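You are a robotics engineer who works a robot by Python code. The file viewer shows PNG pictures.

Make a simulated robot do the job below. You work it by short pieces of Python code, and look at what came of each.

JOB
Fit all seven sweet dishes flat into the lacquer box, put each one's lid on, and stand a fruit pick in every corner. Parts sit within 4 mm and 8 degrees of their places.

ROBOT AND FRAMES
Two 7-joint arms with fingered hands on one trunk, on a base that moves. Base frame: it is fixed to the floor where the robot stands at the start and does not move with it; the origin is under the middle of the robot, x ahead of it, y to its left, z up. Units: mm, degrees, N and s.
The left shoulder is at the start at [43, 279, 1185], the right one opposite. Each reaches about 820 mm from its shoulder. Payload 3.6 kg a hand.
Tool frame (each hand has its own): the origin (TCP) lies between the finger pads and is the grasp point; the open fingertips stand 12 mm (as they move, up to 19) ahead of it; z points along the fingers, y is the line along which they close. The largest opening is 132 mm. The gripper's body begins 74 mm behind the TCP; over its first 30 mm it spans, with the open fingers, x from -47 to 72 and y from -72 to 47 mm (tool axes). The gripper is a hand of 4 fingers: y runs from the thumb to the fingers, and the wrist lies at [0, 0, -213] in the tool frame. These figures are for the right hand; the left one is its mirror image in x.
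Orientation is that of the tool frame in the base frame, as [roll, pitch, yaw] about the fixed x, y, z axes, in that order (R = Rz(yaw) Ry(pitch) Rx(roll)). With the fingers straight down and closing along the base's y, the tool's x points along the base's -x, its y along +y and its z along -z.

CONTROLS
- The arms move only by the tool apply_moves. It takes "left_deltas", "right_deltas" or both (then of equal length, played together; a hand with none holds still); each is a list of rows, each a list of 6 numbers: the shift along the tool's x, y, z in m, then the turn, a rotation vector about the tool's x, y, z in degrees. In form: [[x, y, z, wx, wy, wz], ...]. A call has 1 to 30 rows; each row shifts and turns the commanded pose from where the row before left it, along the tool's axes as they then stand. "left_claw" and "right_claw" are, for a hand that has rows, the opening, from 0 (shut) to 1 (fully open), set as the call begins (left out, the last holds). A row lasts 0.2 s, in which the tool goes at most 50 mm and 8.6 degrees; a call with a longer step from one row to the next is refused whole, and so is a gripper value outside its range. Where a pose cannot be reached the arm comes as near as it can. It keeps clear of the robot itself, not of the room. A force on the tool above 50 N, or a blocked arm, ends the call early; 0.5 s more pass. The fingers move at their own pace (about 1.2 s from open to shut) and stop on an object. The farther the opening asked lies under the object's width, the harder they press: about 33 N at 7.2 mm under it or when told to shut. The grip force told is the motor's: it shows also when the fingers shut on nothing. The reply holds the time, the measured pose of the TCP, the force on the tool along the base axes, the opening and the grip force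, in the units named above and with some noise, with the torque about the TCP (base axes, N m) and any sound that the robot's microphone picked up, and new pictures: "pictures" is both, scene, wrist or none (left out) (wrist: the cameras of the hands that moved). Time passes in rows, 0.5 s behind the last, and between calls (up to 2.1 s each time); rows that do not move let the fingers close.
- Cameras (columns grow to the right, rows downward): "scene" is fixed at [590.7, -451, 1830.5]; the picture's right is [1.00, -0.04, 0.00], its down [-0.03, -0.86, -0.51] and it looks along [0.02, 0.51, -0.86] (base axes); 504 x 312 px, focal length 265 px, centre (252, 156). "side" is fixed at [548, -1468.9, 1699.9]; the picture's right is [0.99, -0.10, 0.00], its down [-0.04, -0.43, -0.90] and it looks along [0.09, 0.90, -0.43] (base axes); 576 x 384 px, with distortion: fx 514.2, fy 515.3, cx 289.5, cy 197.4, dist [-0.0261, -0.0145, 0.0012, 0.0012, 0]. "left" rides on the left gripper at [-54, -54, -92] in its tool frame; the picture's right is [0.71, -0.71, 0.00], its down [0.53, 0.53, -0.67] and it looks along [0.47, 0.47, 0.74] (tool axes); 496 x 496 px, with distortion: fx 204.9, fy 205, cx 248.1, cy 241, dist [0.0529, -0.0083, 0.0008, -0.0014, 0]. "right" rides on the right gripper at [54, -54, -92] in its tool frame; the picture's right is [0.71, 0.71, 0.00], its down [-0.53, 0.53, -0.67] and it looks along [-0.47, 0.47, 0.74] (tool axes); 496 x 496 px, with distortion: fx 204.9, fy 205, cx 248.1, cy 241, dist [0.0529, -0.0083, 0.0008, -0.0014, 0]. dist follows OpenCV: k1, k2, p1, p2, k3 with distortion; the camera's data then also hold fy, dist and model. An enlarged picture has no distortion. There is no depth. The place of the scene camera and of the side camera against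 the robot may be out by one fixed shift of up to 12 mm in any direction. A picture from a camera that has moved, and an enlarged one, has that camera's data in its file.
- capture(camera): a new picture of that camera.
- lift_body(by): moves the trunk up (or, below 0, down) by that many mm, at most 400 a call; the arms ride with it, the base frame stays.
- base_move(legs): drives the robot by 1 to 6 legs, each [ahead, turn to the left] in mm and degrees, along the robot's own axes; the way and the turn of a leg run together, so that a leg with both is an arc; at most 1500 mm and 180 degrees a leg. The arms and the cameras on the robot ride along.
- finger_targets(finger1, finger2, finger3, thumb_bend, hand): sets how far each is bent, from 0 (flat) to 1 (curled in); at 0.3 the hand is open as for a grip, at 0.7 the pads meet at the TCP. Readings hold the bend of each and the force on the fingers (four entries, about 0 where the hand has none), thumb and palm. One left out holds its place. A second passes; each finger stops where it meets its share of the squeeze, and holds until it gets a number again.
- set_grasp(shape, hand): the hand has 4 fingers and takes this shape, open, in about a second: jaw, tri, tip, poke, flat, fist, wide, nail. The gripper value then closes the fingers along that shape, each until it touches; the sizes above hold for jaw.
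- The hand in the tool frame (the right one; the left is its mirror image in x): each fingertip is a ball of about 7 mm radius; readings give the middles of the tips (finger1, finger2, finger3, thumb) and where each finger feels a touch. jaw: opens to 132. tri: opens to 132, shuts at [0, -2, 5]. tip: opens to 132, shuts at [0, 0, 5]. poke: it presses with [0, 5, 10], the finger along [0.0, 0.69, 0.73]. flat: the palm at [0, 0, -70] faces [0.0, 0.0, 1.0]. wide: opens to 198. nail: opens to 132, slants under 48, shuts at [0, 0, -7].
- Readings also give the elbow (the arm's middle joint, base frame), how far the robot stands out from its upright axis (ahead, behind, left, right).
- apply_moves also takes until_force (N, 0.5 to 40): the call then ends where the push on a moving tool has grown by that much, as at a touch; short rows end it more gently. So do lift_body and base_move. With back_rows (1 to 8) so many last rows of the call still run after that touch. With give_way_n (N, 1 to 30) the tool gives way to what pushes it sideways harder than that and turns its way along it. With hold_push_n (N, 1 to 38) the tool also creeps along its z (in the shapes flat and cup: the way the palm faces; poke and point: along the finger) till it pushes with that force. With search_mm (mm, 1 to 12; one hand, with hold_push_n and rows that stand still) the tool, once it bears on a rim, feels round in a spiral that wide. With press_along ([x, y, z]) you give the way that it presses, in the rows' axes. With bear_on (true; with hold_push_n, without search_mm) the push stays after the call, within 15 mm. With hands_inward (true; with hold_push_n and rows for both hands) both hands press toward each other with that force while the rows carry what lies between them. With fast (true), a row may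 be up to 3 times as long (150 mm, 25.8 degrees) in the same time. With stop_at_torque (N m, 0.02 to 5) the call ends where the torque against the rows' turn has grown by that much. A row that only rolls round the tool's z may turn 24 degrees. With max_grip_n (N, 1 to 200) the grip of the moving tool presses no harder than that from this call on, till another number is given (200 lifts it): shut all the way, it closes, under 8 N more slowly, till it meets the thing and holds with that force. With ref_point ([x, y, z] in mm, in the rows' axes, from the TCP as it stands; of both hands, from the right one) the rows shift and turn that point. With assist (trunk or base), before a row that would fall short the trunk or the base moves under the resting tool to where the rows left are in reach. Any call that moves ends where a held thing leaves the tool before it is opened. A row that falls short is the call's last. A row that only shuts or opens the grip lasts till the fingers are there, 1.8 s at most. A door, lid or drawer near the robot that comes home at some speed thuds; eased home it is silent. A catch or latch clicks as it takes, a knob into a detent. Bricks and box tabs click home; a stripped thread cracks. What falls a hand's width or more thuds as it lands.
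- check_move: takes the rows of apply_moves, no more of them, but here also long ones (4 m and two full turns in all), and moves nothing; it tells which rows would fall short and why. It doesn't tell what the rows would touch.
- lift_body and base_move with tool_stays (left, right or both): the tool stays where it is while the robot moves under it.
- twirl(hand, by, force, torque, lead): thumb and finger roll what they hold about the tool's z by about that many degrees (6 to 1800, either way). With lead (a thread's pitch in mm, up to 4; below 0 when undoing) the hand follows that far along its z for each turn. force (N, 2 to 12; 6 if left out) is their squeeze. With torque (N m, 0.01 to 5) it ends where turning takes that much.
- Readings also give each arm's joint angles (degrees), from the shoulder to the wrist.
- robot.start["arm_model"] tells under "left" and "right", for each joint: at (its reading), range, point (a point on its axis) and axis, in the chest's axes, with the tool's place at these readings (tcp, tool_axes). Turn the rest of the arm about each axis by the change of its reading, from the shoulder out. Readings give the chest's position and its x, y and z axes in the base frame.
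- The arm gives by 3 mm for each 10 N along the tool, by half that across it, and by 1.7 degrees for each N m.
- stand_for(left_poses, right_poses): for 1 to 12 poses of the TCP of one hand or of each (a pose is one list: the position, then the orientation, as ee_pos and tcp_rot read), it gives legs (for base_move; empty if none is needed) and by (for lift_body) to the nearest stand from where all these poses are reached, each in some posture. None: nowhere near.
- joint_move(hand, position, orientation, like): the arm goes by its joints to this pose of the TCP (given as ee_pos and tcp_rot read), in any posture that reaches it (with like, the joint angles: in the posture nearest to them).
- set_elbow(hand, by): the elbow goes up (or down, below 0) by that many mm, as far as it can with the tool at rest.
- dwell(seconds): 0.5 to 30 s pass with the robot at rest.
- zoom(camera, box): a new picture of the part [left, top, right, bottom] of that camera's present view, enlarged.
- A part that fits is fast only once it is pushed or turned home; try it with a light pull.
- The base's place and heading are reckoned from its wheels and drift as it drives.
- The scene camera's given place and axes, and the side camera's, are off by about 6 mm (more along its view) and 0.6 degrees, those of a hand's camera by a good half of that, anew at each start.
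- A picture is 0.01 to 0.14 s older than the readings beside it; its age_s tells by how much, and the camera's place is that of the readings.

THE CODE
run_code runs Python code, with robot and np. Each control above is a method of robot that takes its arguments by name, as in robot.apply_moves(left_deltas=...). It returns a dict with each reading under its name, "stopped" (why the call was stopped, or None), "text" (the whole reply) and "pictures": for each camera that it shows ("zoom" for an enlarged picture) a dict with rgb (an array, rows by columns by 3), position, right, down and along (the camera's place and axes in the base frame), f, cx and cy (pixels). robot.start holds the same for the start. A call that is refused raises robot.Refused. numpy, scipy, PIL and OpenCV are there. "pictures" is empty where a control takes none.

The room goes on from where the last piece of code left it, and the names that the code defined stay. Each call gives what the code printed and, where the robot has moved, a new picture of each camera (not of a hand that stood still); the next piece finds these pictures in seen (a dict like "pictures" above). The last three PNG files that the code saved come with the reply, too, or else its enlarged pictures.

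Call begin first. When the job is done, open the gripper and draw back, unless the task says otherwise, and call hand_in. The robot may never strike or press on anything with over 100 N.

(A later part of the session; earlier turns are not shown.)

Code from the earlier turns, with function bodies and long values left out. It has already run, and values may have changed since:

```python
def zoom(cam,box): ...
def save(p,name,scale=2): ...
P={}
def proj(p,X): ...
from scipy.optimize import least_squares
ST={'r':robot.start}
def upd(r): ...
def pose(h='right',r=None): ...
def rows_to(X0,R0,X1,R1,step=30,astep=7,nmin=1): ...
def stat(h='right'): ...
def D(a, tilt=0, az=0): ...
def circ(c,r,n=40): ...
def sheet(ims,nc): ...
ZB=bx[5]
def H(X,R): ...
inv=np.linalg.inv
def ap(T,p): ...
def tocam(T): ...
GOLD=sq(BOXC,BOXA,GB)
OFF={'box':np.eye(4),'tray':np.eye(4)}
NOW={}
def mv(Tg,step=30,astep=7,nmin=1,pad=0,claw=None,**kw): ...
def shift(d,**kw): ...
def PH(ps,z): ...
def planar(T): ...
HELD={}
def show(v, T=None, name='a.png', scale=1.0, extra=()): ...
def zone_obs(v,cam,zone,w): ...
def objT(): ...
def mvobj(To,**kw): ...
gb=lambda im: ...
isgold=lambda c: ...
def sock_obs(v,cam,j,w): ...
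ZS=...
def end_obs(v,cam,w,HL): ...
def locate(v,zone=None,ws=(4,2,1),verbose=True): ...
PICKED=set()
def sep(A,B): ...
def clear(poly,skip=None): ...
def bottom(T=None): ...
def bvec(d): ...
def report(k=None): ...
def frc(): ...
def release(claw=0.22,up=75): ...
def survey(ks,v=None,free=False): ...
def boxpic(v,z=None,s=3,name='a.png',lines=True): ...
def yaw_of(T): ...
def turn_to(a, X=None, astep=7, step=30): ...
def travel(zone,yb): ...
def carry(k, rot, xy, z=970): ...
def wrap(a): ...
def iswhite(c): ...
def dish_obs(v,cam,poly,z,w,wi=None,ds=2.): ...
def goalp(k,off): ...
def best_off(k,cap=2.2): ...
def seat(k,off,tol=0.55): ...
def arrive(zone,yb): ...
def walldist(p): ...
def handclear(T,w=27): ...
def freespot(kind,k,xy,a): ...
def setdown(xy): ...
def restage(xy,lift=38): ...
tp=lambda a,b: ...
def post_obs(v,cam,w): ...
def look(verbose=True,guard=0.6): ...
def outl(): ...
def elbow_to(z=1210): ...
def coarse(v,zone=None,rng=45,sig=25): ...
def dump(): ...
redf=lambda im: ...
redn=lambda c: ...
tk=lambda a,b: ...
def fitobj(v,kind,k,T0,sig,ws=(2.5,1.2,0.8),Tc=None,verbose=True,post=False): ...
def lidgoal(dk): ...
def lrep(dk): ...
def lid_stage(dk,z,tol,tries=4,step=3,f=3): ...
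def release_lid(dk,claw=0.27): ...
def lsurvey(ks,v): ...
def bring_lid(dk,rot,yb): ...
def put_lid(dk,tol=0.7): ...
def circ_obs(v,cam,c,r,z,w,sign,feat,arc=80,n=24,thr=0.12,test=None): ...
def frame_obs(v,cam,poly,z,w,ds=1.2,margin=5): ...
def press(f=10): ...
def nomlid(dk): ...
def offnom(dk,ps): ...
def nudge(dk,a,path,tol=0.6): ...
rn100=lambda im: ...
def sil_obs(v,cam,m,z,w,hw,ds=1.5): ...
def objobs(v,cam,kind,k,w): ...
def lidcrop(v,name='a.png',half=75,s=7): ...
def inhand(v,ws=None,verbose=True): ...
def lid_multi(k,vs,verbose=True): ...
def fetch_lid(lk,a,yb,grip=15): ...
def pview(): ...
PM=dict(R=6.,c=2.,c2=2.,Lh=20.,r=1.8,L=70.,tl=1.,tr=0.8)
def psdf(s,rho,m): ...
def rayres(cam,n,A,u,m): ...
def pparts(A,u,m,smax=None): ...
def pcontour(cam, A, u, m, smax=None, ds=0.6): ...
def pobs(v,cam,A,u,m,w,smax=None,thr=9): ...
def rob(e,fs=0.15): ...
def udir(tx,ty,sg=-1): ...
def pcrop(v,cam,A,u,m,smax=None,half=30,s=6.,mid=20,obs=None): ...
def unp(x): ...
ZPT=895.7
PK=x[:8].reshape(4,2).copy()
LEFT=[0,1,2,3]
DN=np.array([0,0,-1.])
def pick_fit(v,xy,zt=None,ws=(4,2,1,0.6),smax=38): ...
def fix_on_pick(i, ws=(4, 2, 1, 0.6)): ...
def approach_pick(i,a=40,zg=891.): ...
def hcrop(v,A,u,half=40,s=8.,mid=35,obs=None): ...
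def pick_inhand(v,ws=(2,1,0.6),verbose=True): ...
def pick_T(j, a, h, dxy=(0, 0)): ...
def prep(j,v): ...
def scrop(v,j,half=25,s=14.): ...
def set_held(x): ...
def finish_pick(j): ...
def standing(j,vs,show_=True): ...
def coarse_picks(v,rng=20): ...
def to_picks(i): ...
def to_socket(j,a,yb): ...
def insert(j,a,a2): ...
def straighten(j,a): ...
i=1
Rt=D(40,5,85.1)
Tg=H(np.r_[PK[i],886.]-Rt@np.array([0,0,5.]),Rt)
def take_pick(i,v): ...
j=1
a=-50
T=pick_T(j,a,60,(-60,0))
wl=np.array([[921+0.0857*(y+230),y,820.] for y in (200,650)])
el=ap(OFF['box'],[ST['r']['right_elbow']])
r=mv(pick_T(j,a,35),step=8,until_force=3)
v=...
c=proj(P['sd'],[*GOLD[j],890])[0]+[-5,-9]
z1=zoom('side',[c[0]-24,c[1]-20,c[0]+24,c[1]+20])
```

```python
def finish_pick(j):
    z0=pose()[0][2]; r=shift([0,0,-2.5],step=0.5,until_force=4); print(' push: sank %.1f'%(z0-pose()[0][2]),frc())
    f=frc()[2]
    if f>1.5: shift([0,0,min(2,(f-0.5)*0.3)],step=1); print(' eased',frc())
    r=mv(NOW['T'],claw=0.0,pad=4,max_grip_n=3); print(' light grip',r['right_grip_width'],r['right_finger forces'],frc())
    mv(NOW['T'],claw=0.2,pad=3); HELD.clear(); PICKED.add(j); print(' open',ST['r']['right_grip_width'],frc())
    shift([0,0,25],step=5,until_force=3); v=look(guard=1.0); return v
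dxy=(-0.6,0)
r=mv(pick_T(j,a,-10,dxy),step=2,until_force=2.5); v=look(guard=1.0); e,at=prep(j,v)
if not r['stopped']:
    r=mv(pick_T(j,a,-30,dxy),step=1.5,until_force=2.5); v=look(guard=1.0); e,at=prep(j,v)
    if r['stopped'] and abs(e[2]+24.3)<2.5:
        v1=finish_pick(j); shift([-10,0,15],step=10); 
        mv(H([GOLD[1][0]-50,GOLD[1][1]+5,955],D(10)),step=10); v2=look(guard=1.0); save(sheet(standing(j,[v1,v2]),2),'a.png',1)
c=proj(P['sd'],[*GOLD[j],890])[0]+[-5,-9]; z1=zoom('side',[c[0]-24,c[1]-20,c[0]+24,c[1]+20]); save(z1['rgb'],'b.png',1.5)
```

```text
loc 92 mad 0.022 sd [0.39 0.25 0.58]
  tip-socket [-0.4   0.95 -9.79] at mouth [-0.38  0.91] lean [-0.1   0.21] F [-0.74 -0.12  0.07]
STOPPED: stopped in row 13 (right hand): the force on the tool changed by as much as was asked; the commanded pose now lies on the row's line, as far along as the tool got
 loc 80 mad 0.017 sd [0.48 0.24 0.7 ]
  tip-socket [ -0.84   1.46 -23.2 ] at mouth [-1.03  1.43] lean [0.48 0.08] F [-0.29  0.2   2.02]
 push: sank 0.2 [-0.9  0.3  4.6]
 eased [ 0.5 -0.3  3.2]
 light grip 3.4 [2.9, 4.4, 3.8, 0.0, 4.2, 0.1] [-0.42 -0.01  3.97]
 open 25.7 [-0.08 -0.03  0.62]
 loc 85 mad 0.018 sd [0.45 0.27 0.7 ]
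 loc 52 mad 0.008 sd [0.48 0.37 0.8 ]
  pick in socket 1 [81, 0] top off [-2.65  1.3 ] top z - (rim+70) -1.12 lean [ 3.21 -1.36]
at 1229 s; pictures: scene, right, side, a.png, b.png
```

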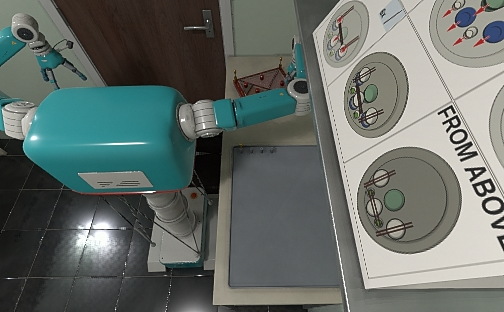

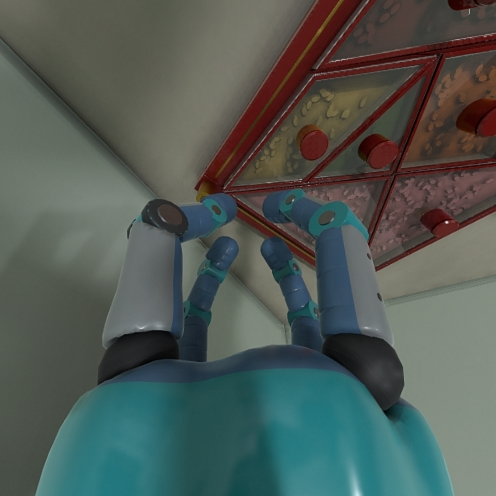

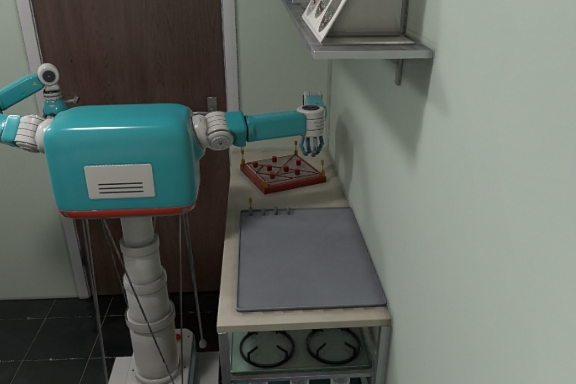

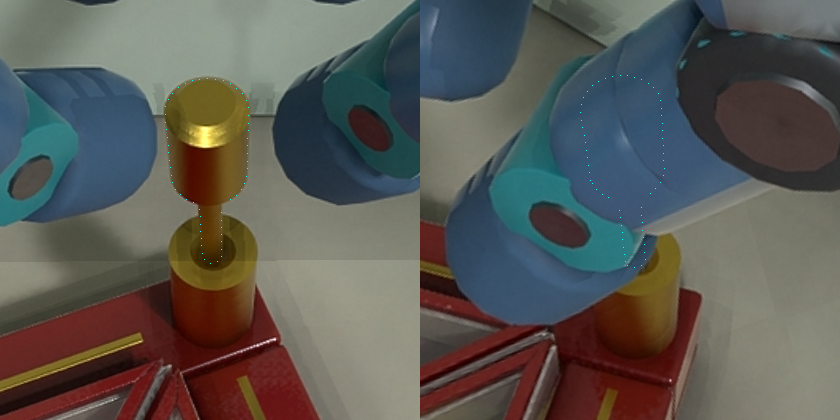

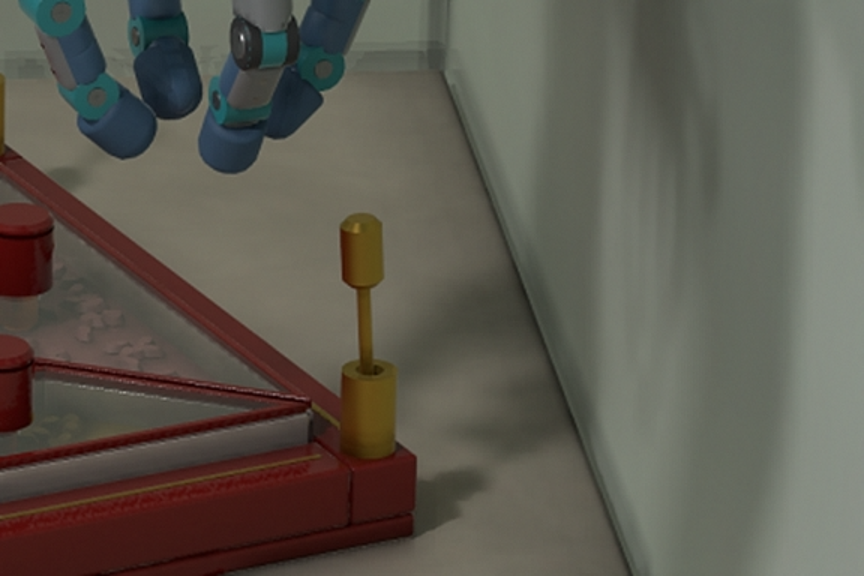

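```python
def straighten(j,R,dxy=(0,0)):
    Tg=H(np.r_[GOLD[j]+dxy,ZB+60]-R@np.array([0,0,5.]),R)
    T1=Tg.copy(); T1[2,3]+=35; mv(T1,claw=0.22,step=10,until_force=3); v=look(guard=1.0,verbose=False)
    T1[2,3]-=14; mv(T1,step=6,until_force=3); v=look(guard=1.0,verbose=False)
    for k in range(6):
        r=mv(Tg,step=4,until_force=2.5); v=look(guard=1.0,verbose=False); e=v['T'][:3,3]-Tg[:3,3]; print('  TCP off',e,frc())
        if r['stopped']: return v
        if np.hypot(*e[:2])<0.6 and abs(e[2])<2: break
    r=mv(NOW['T'],claw=0.0,pad=8,max_grip_n=3); print('  grip',r['right_grip_width'],r['right_finger forces'],np.array(r['right_fingertips']).mean(0),frc())
    v=look(guard=1.0,verbose=False); ims=standing(j,[v])
    mv(NOW['T'],claw=0.2,pad=3); v=look(guard=1.0,verbose=False); ims+=standing(j,[v])
    shift([0,0,25],step=5,until_force=3); v1=look(guard=1.0,verbose=False); ims+=standing(j,[v1]); save(sheet(ims,3),'a.png',1); return v1
R1=D(-50,5,-4.9)
mv(H([GOLD[1][0]-40,GOLD[1][1]+3,955],R1),step=10); v=look(guard=1.0)
v1=straighten(1,R1)
c=proj(P['sd'],[*GOLD[j],890])[0]+[-5,-9]; z1=zoom('side',[c[0]-24,c[1]-20,c[0]+24,c[1]+20]); save(z1['rgb'],'b.png',1.5)
```

```text
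loc 114 mad 0.017 sd [0.57 0.29 0.72]
  TCP off [ 0.13 -0.15 -0.39] [-0.15 -0.17  0.07]
  grip 7.9 [4.0, 3.2, 3.2, 0.1, 2.5, 0.0] [-1.   -0.27  4.92] [-0.03  0.29  0.21]
  pick in socket 1 [44] top off [ 1.54 -1.15] top z - (rim+70) -0.27 lean [-2.06  1.13]
  pick in socket 1 [87] top off [-0.18 -2.6 ] top z - (rim+70) -1.90 lean [-0.16  2.61]
  pick in socket 1 [85] top off [-0.23 -2.53] top z - (rim+70) -2.29 lean [0.13 2.52]
at 1245 s; pictures: scene, right, side, a.png, b.png
```

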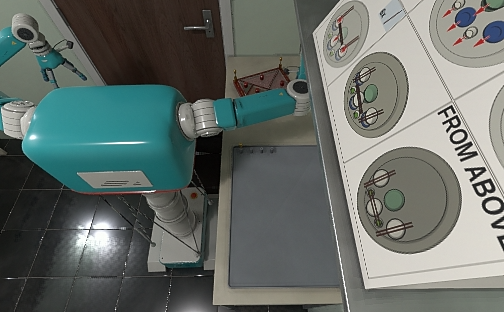

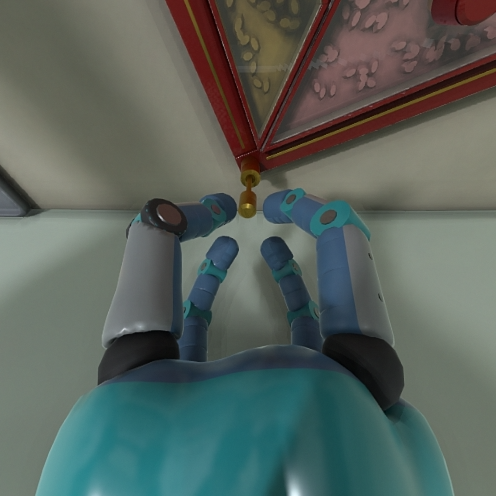

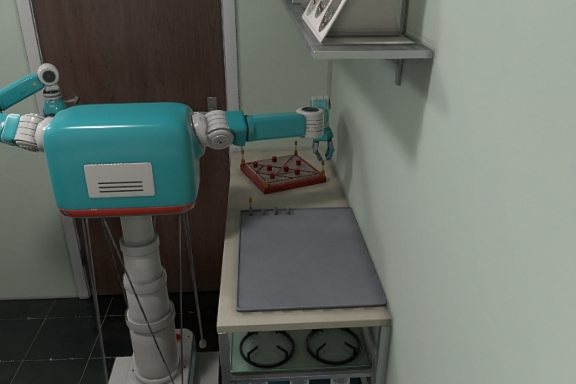

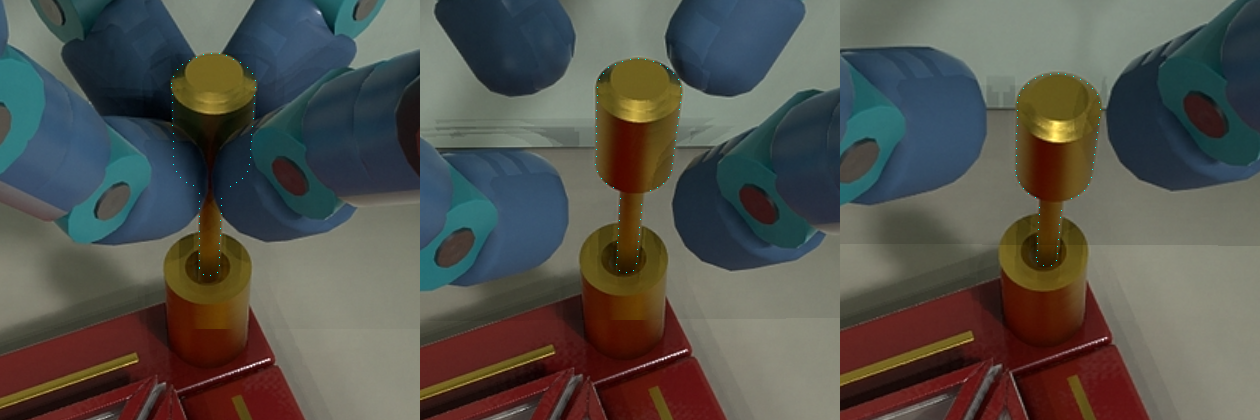

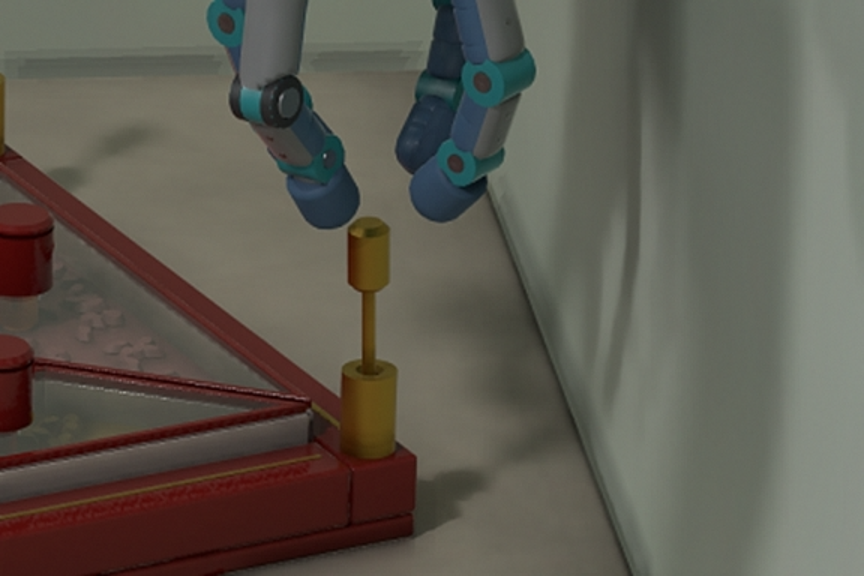

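```python
v1=straighten(1,R1,(-1.0,0.9))
c=proj(P['sd'],[*GOLD[j],890])[0]+[-5,-9]; z1=zoom('side',[c[0]-24,c[1]-20,c[0]+24,c[1]+20]); save(z1['rgb'],'b.png',1.5)
```

```text
TCP off [ 1.25 -0.34 -0.82] [ 0.04 -0.04  0.14]
  TCP off [ 0.76 -0.84 -1.52] [-0.06 -0.23  0.28]
  TCP off [-0.46  0.25 -0.15] [-0.14 -0.38  0.26]
  grip 8.4 [2.8, 2.9, 2.8, 0.0, 2.6, 0.0] [0.45 0.25 5.05] [-0.07  0.07 -0.05]
  pick in socket 1 [41] top off [-0.15  2.61] top z - (rim+70) -1.92 lean [ 0.13 -2.62]
  pick in socket 1 [81] top off [-0.21  2.65] top z - (rim+70) -2.29 lean [ 0.22 -2.64]
  pick in socket 1 [83] top off [0.14 2.75] top z - (rim+70) -3.06 lean [-0.13 -2.98]
at 1260 s; pictures: scene, right, side, a.png, b.png
```

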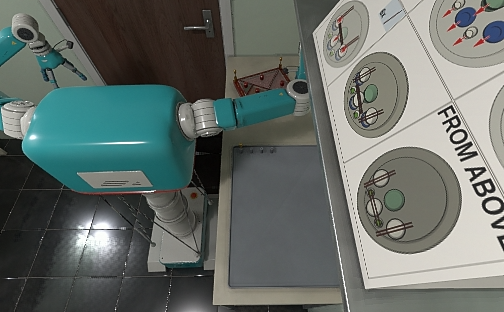

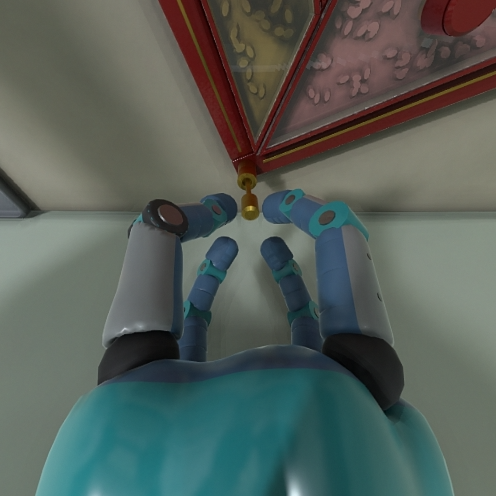

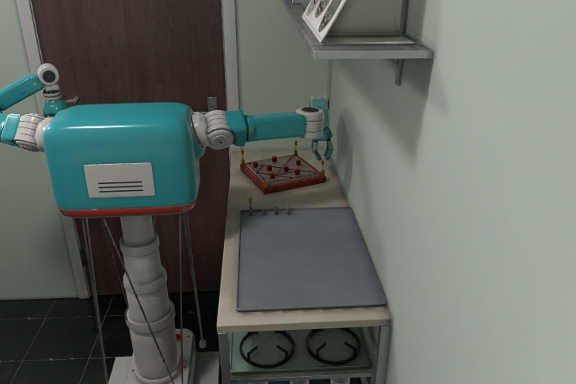

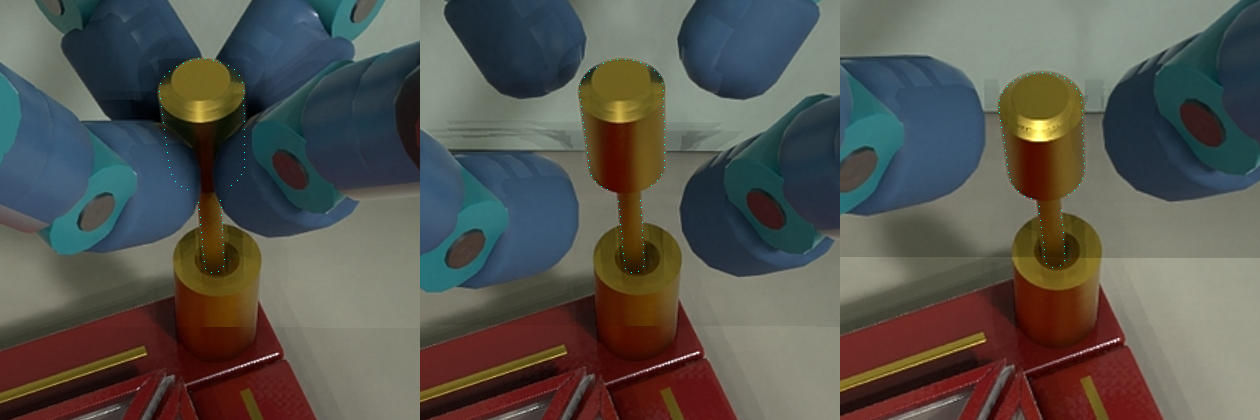

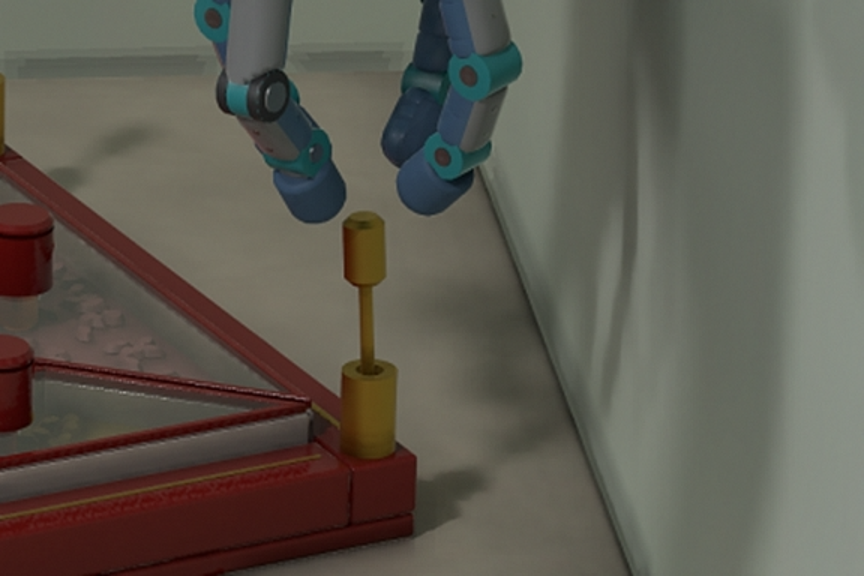

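```python
def head_off(j,v):
    cam=tocam(v['Tc']); p=GOLD[j].copy(); zt=ZB+69.7
    U=lambda p:(np.r_[GOLD[j],ZB]-np.r_[p,zt])/np.linalg.norm(np.r_[GOLD[j],ZB]-np.r_[p,zt])
    for w in (3,1.5,0.8):
        o=pobs(v,cam,np.r_[p,zt],U(p),PM,w,smax=44); e,sb=rayres(cam,o,np.r_[p,zt],U(p),PM); o=o[sb<(5 if v['w']<15 else 21)]
        s=least_squares(lambda p:rob(rayres(cam,o,np.r_[p,zt],U(p),PM)[0],max(0.15,w/3)),p); p=s.x
    return p-GOLD[j],len(o)
def straighten(j,R):
    Tg=H(np.r_[GOLD[j],ZB+60]-R@np.array([0,0,5.]),R)
    T1=Tg.copy(); T1[2,3]+=21; mv(T1,claw=0.22,step=6,until_force=3); v=look(guard=1.0,verbose=False)
    for k in range(6):
        r=mv(Tg,step=4,until_force=2.5); v=look(guard=1.0,verbose=False); e=v['T'][:3,3]-Tg[:3,3]; print('  TCP off',e,frc())
        if r['stopped']: return v
        if np.hypot(*e[:2])<0.9 and abs(e[2])<2: break
    r=mv(NOW['T'],claw=0.0,pad=8,max_grip_n=3); print('  grip',r['right_grip_width'],r['right_finger forces'],frc())
    centre_head(j); v=look(guard=1.0,verbose=False); ims=standing(j,[v])
    mv(NOW['T'],claw=0.2,pad=3); v=look(guard=1.0,verbose=False); ims+=standing(j,[v]); print('  head',head_off(j,v))
    shift([0,0,25],step=5,until_force=3); v1=look(guard=1.0,verbose=False); ims+=standing(j,[v1]); print('  head',head_off(j,v1)); save(sheet(ims,3),'a.png',1); return v1
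def centre_head(j):
    for k in range(6):
        v=look(guard=1.0,verbose=False); d,n=head_off(j,v); print('  head off',d,n,frc())
        if np.hypot(*d)<0.7 or n<12: break
        shift([-d[0]*0.8,-d[1]*0.8,0],step=1,until_force=2.5)
print(head_off(1,v1)); v1=straighten(1,R1)
c=proj(P['sd'],[*GOLD[j],890])[0]+[-5,-9]; z1=zoom('side',[c[0]-24,c[1]-20,c[0]+24,c[1]+20]); save(z1['rgb'],'b.png',1.5)
```

```text
(array([-2.44,  2.83]), 77)
  TCP off [ 0.78 -0.68 -0.15] [ 0.18 -0.26  0.15]
  TCP off [-0.34  1.1   0.43] [-0.13  0.13 -0.33]
  TCP off [-0.54 -0.23  0.22] [0.07 0.43 0.05]
  grip 7.8 [3.2, 3.0, 3.1, 0.0, 2.8, 0.0] [-0.01 -0.11  0.15]
  head off [1.12 0.55] 33 [ 0.03  0.46 -0.21]
  head off [ 1.38 -0.37] 34 [-0.17 -0.1   0.28]
  head off [-0.28  0.64] 33 [-0.1   0.03 -0.12]
  pick in socket 1 [45] top off [-0.01  0.61] top z - (rim+70) -0.65 lean [-0.05 -0.6 ]
  pick in socket 1 [81] top off [-1.55  0.9 ] top z - (rim+70) -2.00 lean [ 1.8  -1.06]
  head (array([-3.41,  0.98]), 75)
  pick in socket 1 [83] top off [-1.9   0.94] top z - (rim+70) -1.81 lean [ 2.11 -1.11]
  head (array([-3.2 ,  0.97]), 79)
at 1275 s; pictures: scene, side, a.png, b.png
```

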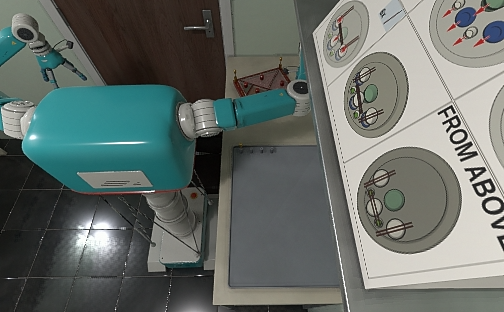

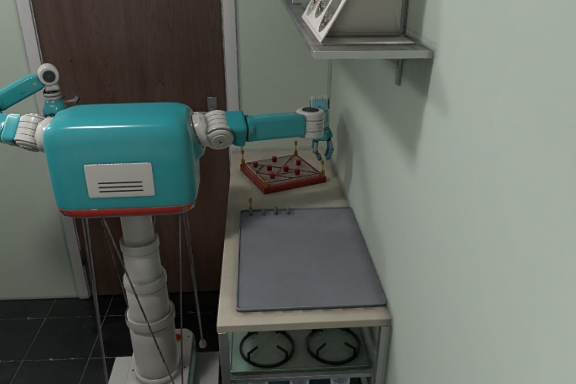

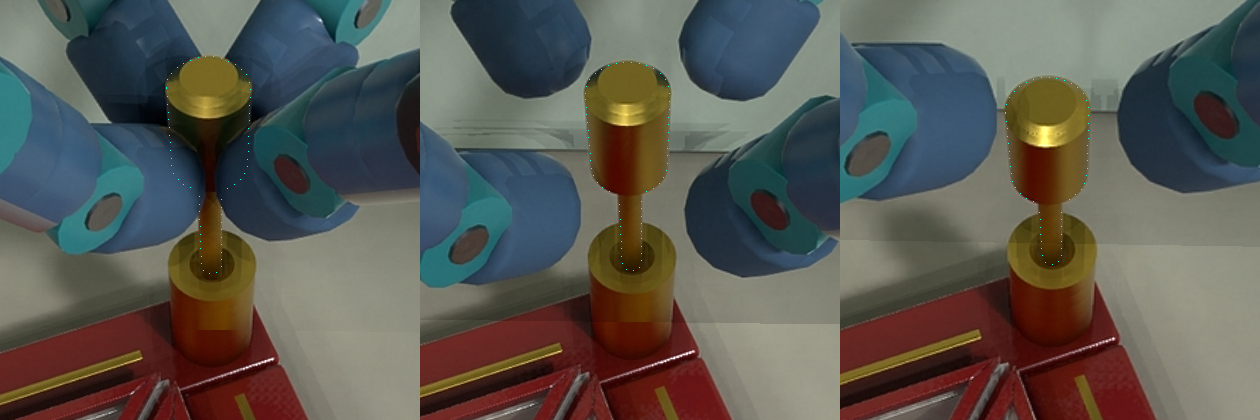

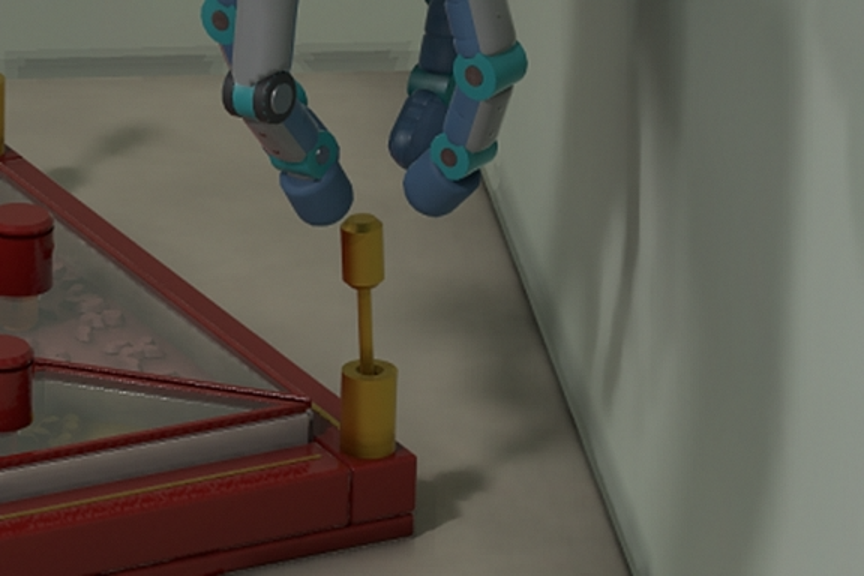

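```python
AIM=np.array([1.3,0.])
def centre_head(j):
    for k in range(8):
        v=look(guard=1.0,verbose=False); d,n=head_off(j,v); print('  head off',d,n,frc()); d=d-AIM
        if np.hypot(*d)<0.6 or n<12: break
        shift([-d[0]*0.8,-d[1]*0.8,0],step=1,until_force=2.5)
v1=straighten(1,D(-50,3,-4.9))
c=proj(P['sd'],[*GOLD[j],890])[0]+[-5,-9]; z1=zoom('side',[c[0]-24,c[1]-20,c[0]+24,c[1]+20]); save(z1['rgb'],'b.png',1.5)
```

```text
TCP off [-0.23  0.18 -0.23] [-0.01  0.11  0.1 ]
  grip 8.0 [3.7, 2.9, 3.3, 0.0, 2.6, 0.0] [-0.14  0.04  0.16]
  head off [1.24 0.77] 34 [0.03 0.36 0.33]
  head off [1.29 0.74] 34 [ 0.03  0.29 -0.08]
  head off [ 2.43 -1.54] 32 [-0.31  0.77  0.13]
  head off [1.71 0.71] 34 [-0.25 -0.1  -0.04]
  head off [1.66 0.32] 32 [ 0.28  0.04 -0.33]
  pick in socket 1 [42] top off [1.07 0.32] top z - (rim+70) 0.39 lean [-1.44 -0.64]
  pick in socket 1 [76] top off [-2.31  2.11] top z - (rim+70) -1.64 lean [ 3.05 -2.25]
  head (array([-3.49,  2.13]), 74)
  pick in socket 1 [72] top off [-2.16  2.2 ] top z - (rim+70) -1.98 lean [ 2.7  -2.62]
  head (array([-3.43,  2.21]), 71)
at 1291 s; pictures: scene, side, a.png, b.png
```

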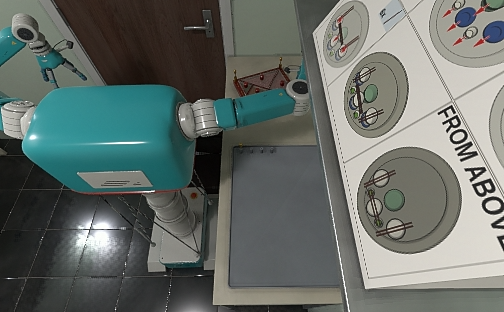

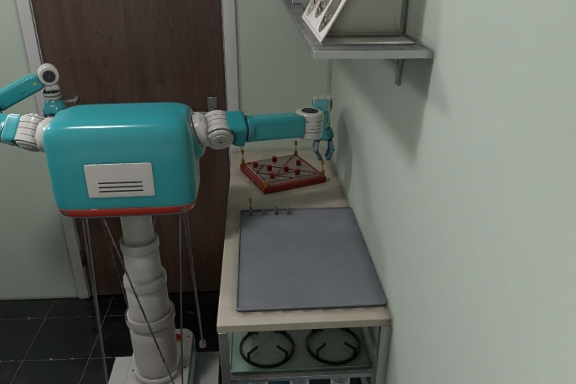

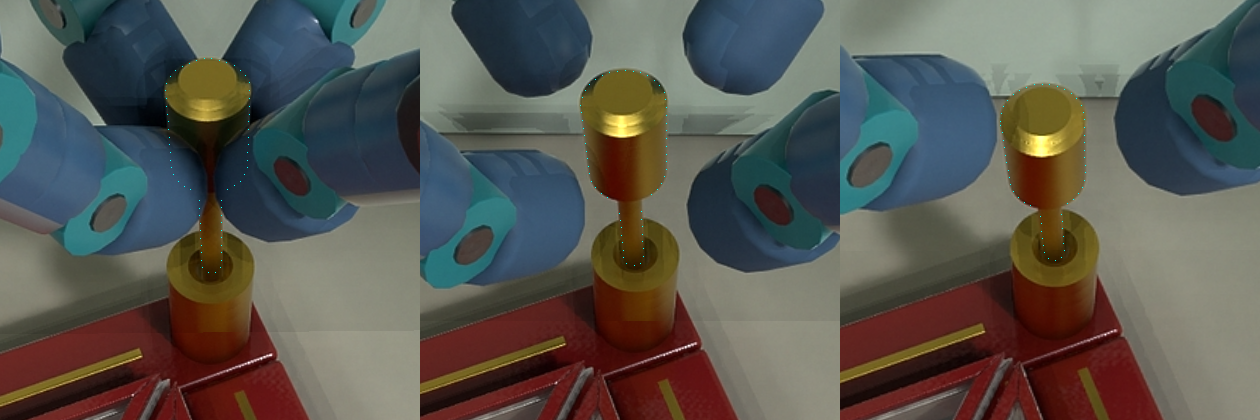

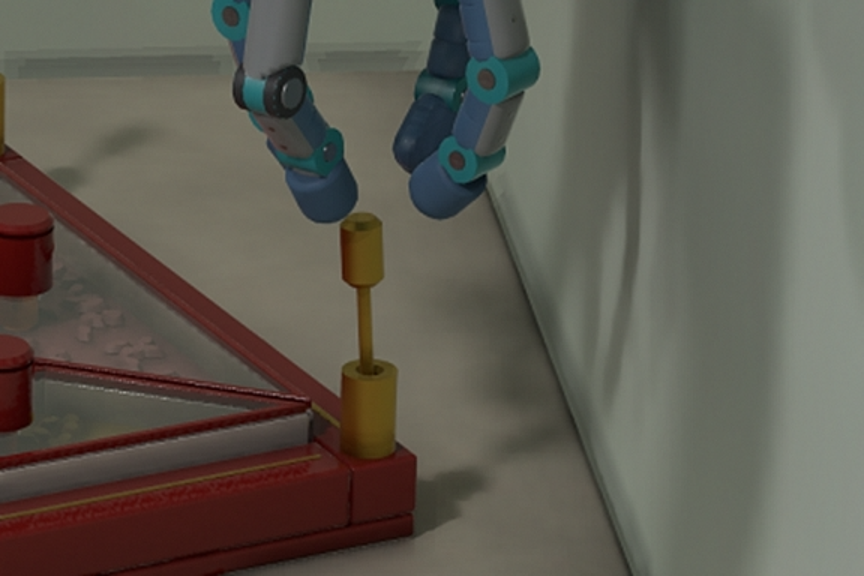

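```python
def cage(j,R,claws=(0.125,0.095),aim=(0,0)):
    Tg=H(np.r_[GOLD[j]+aim,ZB+60]-R@np.array([0,0,5.]),R)
    if NOW['T'][2,3]>Tg[2,3]+30: T1=Tg.copy(); T1[2,3]+=21; mv(T1,claw=0.22,step=6,until_force=3); v=look(guard=1.0,verbose=False)
    for k in range(8):
        r=mv(Tg,step=4,until_force=2.5); v=look(guard=1.0,verbose=False); e=v['T'][:3,3]-Tg[:3,3]; print('  TCP off',e,frc())
        if r['stopped']: return v
        if np.hypot(*e[:2])<0.5 and abs(e[2])<2: break
    ims=[]
    for c in claws:
        r=mv(NOW['T'],claw=c,pad=4,max_grip_n=3); v=look(guard=1.0,verbose=False); print('  w',r['right_grip_width'],r['right_finger forces'],'TCP off',v['T'][:3,3]-Tg[:3,3],'head',head_off(j,v)); ims+=standing(j,[v])
    save(sheet(ims,len(ims)),'a.png',1); return v
v=cage(1,D(-50,3,-4.9))
```

```text
TCP off [-0.03  0.15  0.09] [ 0.37 -0.25 -0.25]
  w 16.3 [0.0, 0.0, 0.0, 0.0, 0.1, 0.0] TCP off [0.01 0.16 0.2 ] head (array([-3.33,  0.36]), 45)
  pick in socket 1 [49] top off [-2.33  0.26] top z - (rim+70) -1.38 lean [ 2.92 -0.46]
  w 15.5 [1.1, 1.0, 1.2, 0.1, 0.6, 0.0] TCP off [0.01 0.16 0.19] head (array([ 0.34, -0.39]), 39)
  pick in socket 1 [47] top off [ 1.26 -0.49] top z - (rim+70) -1.02 lean [-1.76  0.58]
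at 1297 s; pictures: scene, right, side, a.png
```

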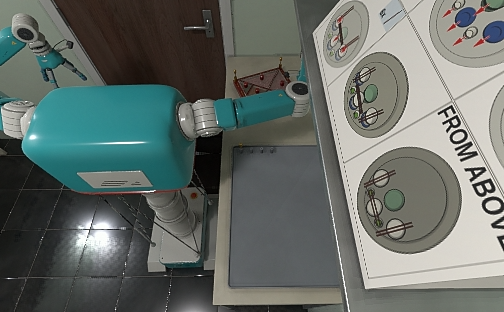

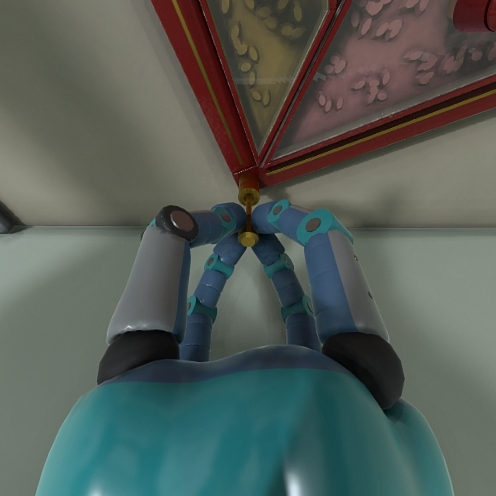

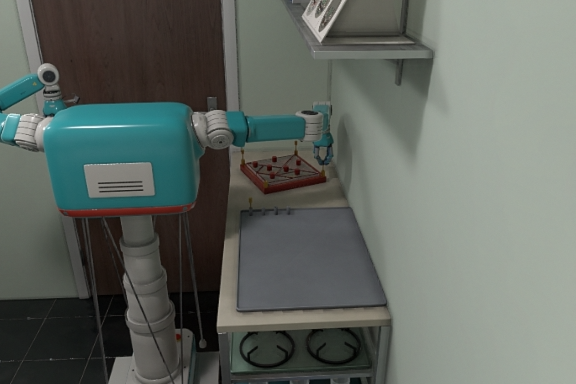

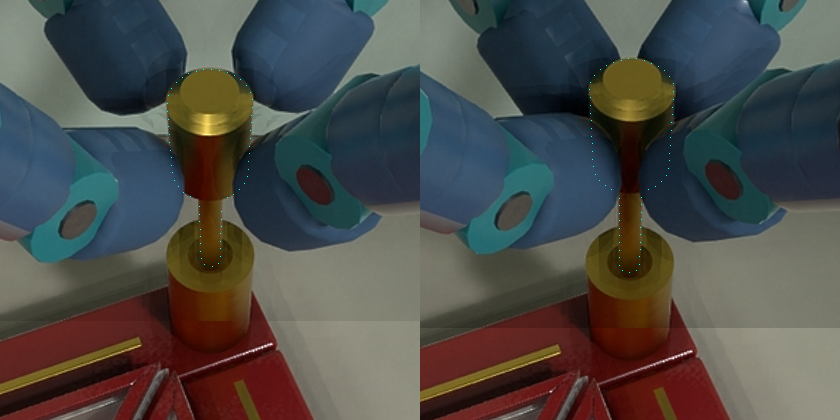

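```python
upd(robot.dwell(seconds=1.0)); print(ST['r']['right_grip_width'],ST['r']['right_finger forces'])
ims=[]
for c in (0.122,0.2):
    r=mv(NOW['T'],claw=c,pad=4); v=look(guard=1.0,verbose=False); print('  w',r['right_grip_width'],r['right_finger forces'],'head',head_off(j,v)); ims+=standing(j,[v])
    if np.hypot(*head_off(j,v)[0])>2.2: break
save(sheet(ims,len(ims)),'a.png',1)
c=proj(P['sd'],[*GOLD[j],890])[0]+[-5,-9]; z1=zoom('side',[c[0]-24,c[1]-20,c[0]+24,c[1]+20]); save(z1['rgb'],'b.png',1.5)
```

```text
15.5 [1.0, 1.0, 1.1, 0.1, 0.6, 0.1]
  w 15.5 [0.1, 0.4, 0.3, 0.1, 0.4, 0.1] head (array([-0.05, -0.38]), 41)
  pick in socket 1 [48] top off [ 1.04 -0.53] top z - (rim+70) -1.19 lean [-1.39  0.91]
  w 26.5 [0.0, 0.1, 0.0, 0.0, 0.1, 0.0] head (array([-3.72, -0.05]), 74)
  pick in socket 1 [78] top off [-2.62 -0.19] top z - (rim+70) -1.61 lean [3.54 0.19]
at 1302 s; pictures: scene, right, side, a.png, b.png
```

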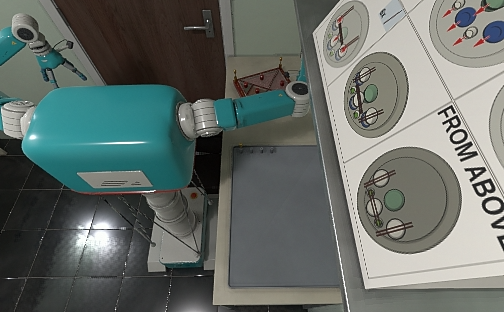

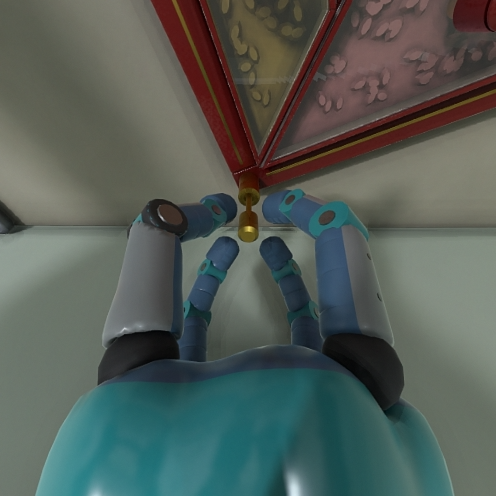

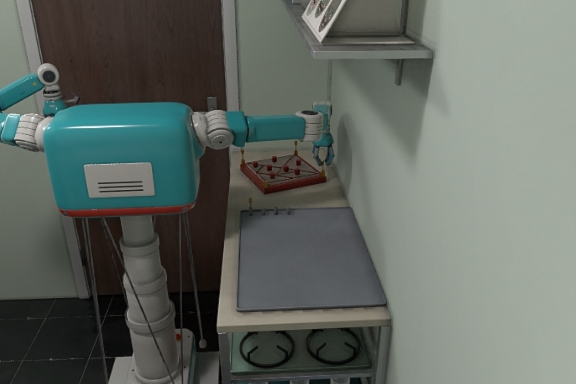

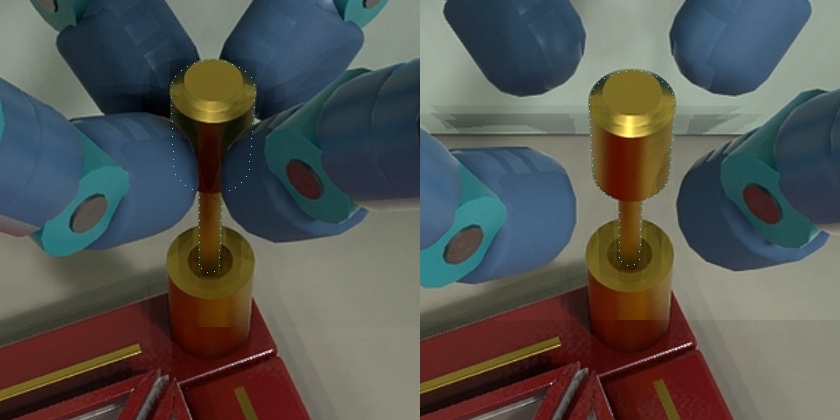

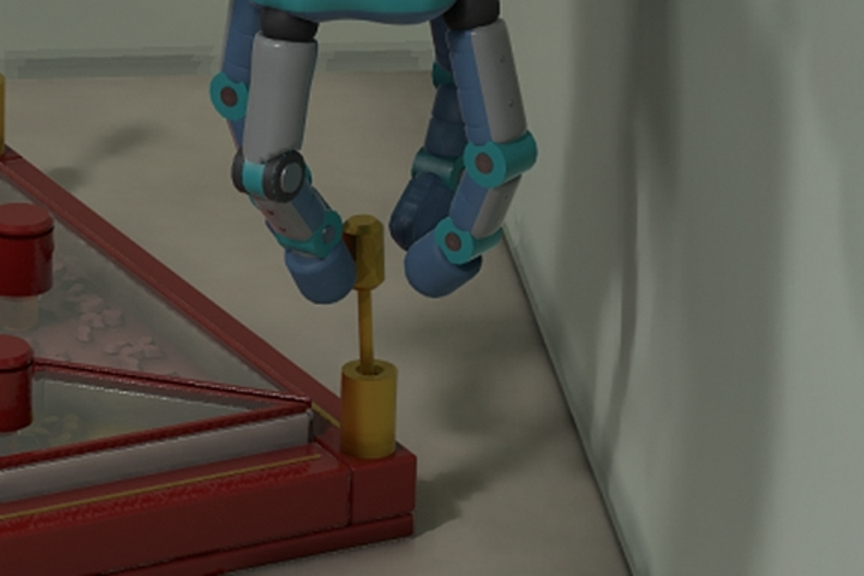

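```python
v=cage(1,D(-50,3,-4.9),aim=(1.8,0))
ims=[]
for c in (0.122,0.15,0.2):
    r=mv(NOW['T'],claw=c,pad=4); v=look(guard=1.0,verbose=False); print('  w',r['right_grip_width'],r['right_finger forces'],'head',head_off(j,v)); ims+=standing(j,[v])
save(sheet(ims,len(ims)),'a.png',1)
c=proj(P['sd'],[*GOLD[j],890])[0]+[-5,-9]; z1=zoom('side',[c[0]-24,c[1]-20,c[0]+24,c[1]+20]); save(z1['rgb'],'b.png',1.5)
```

```text
TCP off [-0.7  -0.24 -0.56] [ 0.35  0.19 -0.19]
  TCP off [ 0.36 -0.04  0.41] [-0.01 -0.38  0.2 ]
  w 16.7 [0.0, 0.0, 0.1, 0.0, 0.0, 0.0] TCP off [ 0.57 -0.1   0.22] head (array([-1.01,  0.34]), 43)
  pick in socket 1 [49] top off [0.13 0.24] top z - (rim+70) -1.30 lean [-0.32 -0.2 ]
  w 14.3 [1.3, 1.1, 1.4, 0.0, 1.0, 0.0] TCP off [ 0.44 -0.1   0.4 ] head (array([ 3.3 , -0.56]), 33)
  pick in socket 1 [51] top off [ 3.6  -0.55] top z - (rim+70) -0.42 lean [-4.62  0.26]
  w 15.2 [0.0, 0.1, 0.2, 0.1, 0.2, 0.0] head (array([ 3.4 , -0.29]), 45)
  pick in socket 1 [56] top off [ 4.17 -0.34] top z - (rim+70) -0.82 lean [-5.38  0.11]
  w 18.9 [0.0, 0.1, 0.1, 0.1, 0.0, 0.0] head (array([ 3.21, -0.24]), 78)
  pick in socket 1 [90] top off [ 4.59 -0.3 ] top z - (rim+70) -1.33 lean [-5.82  0.14]
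  w 26.6 [0.1, 0.0, 0.0, 0.1, 0.0, 0.0] head (array([ 3.24, -0.27]), 78)
  pick in socket 1 [90] top off [ 4.61 -0.32] top z - (rim+70) -1.29 lean [-5.83  0.16]
at 1313 s; pictures: scene, side, a.png, b.png
```

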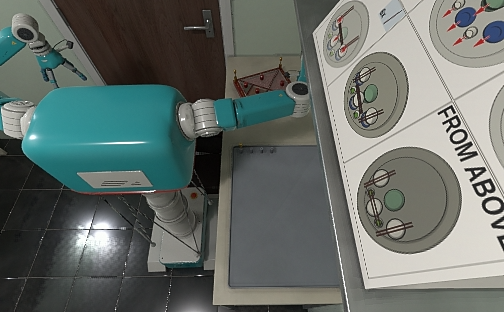

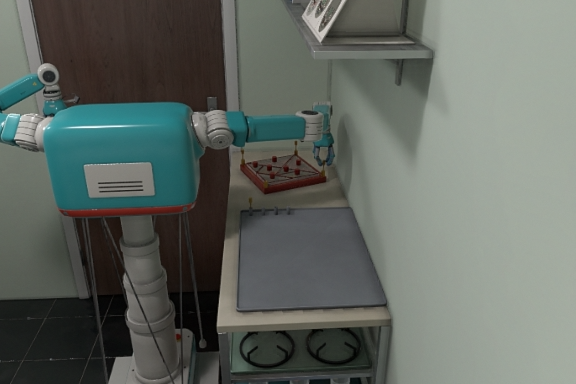

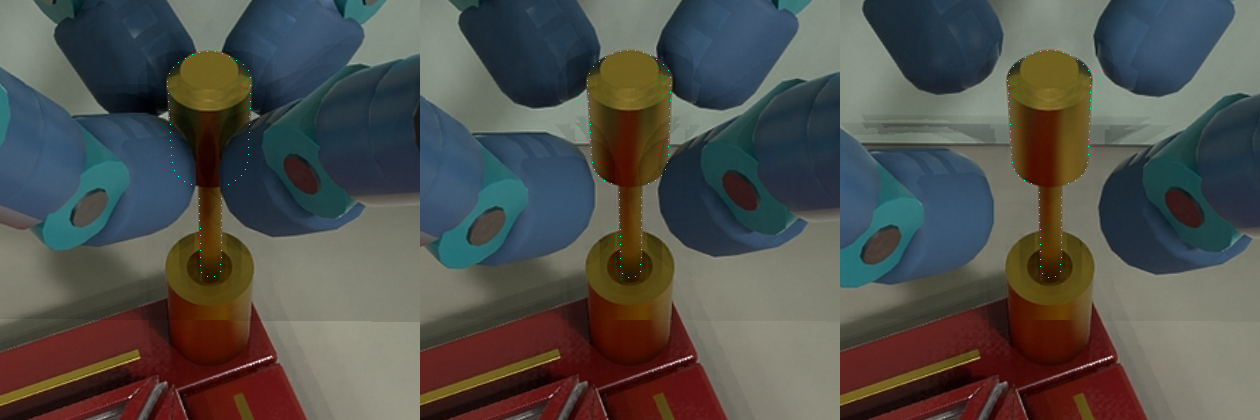

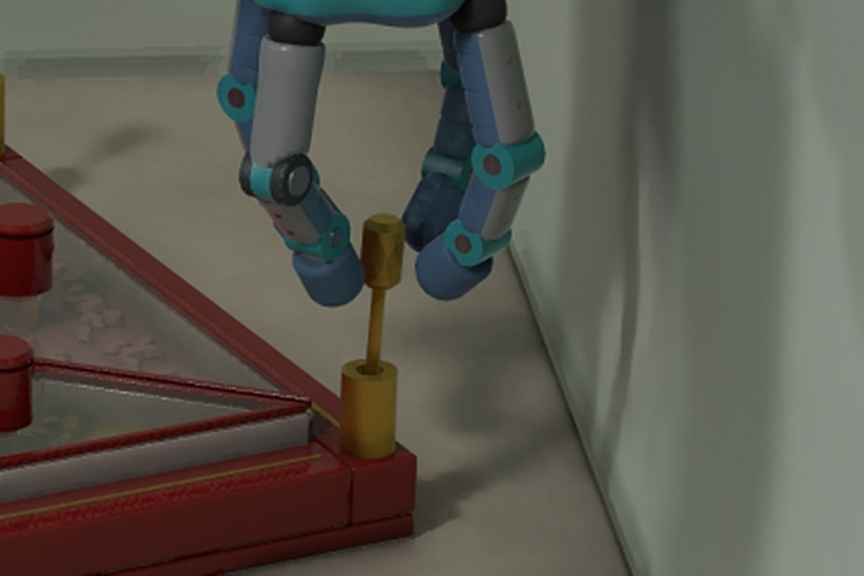

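```python
for aim in ((0.6,0.2),(0.3,0.2),(0.6,0.2)):
    v=cage(1,D(-50,3,-4.9),aim=aim); ims=[]
    for c in (0.122,0.15,0.2):
        r=mv(NOW['T'],claw=c,pad=4); v=look(guard=1.0,verbose=False); d,n=head_off(j,v); print('  w',r['right_grip_width'],r['right_finger forces'],'head',d,n)
    if np.hypot(*d)<2.0: break
save(sheet(standing(j,[v]),1),'a.png',1)
c=proj(P['sd'],[*GOLD[j],890])[0]+[-5,-9]; z1=zoom('side',[c[0]-24,c[1]-20,c[0]+24,c[1]+20]); save(z1['rgb'],'b.png',1.5)
```

```text
TCP off [-0.3   0.32  1.67] [-0.44  0.05 -0.11]
  w 16.0 [0.0, 0.0, 0.0, 0.0, 0.1, 0.0] TCP off [-0.33  0.28  1.79] head (array([3.93, 0.95]), 75)
  pick in socket 1 [86] top off [4.57 0.99] top z - (rim+70) -0.68 lean [-5.89 -1.07]
  w 13.1 [1.0, 0.9, 0.8, 0.0, 0.9, 0.0] TCP off [-0.31  0.31  1.75] head (array([1.78, 0.73]), 32)
  pick in socket 1 [47] top off [1.64 0.79] top z - (rim+70) -0.08 lean [-2.13 -0.66]
  w 15.3 [0.0, 0.1, 0.0, 0.0, 0.0, 0.1] head [0.96 2.21] 59
  w 18.6 [0.1, 0.1, 0.1, 0.0, 0.1, 0.0] head [0.86 2.2 ] 73
  w 25.4 [0.0, 0.0, 0.0, 0.0, 0.1, 0.0] head [0.87 2.19] 76
  TCP off [ 0.48 -0.19 -1.32] [-0.23 -0.2  -0.09]
  TCP off [ 0.5  -0.73 -0.02] [ 0.1  -0.18  0.19]
  TCP off [-0.23  0.32 -0.53] [ 0.09 -0.1  -0.06]
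  w 16.9 [0.0, 0.1, 0.0, 0.0, 0.0, 0.0] TCP off [-0.19  0.38 -0.73] head (array([-3.33, -0.22]), 60)
  pick in socket 1 [66] top off [-2.   -0.31] top z - (rim+70) -1.56 lean [2.78 0.15]
  w 15.7 [1.3, 0.7, 1.4, 0.0, 0.8, 0.0] TCP off [-0.23  0.38 -0.75] head (array([-0.82, -0.  ]), 40)
  pick in socket 1 [47] top off [ 0.   -0.12] top z - (rim+70) -1.00 lean [-0.07  0.39]
  w 15.3 [0.5, 0.1, 0.4, 0.0, 0.3, 0.0] head [-0.96  0.04] 40
  w 20.3 [0.0, 0.1, 0.0, 0.0, 0.1, 0.0] head [-3.67  0.42] 66
  w 27.0 [0.1, 0.1, 0.0, 0.0, 0.1, 0.0] head [-3.66  0.48] 74
  TCP off [-1.22  0.83  0.95] [-0.3   0.36  0.17]
  TCP off [ 0.6  -0.71  0.68] [-0.13  0.06  0.04]
  TCP off [ 1.29  0.26 -2.  ] [-0.05 -0.05  0.04]
  TCP off [-0.71 -0.5   1.3 ] [-0.05 -0.06  0.08]
  TCP off [-0.76  0.47 -0.75] [ 0.18 -0.14  0.4 ]
  TCP off [ 0.06 -0.08  0.83] [ 0.23  0.25 -0.3 ]
  w 15.4 [0.0, 0.0, 0.0, 0.0, 0.1, 0.1] TCP off [-0.06  0.03  0.84] head (array([1.08, 0.03]), 63)
  pick in socket 1 [72] top off [ 1.46 -0.01] top z - (rim+70) -0.59 lean [-1.8   0.13]
  w 15.0 [1.2, 1.2, 1.2, 0.0, 0.9, 0.0] TCP off [-0.08  0.03  0.73] head (array([1.99, 0.2 ]), 39)
  pick in socket 1 [49] top off [1.71 0.23] top z - (rim+70) 0.04 lean [-2.25 -0.14]
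  w 16.7 [0.1, 0.4, 0.1, 0.0, 0.1, 0.0] head [1.15 0.01] 43
  w 20.1 [0.0, 0.1, 0.0, 0.0, 0.0, 0.0] head [-1.65  2.12] 61
  w 27.3 [0.0, 0.0, 0.1, 0.1, 0.1, 0.1] head [-1.58  2.13] 73
  pick in socket 1 [81] top off [-1.59  2.18] top z - (rim+70) -0.43 lean [ 2.01 -2.1 ]
at 1353 s; pictures: scene, side, a.png, b.png
```

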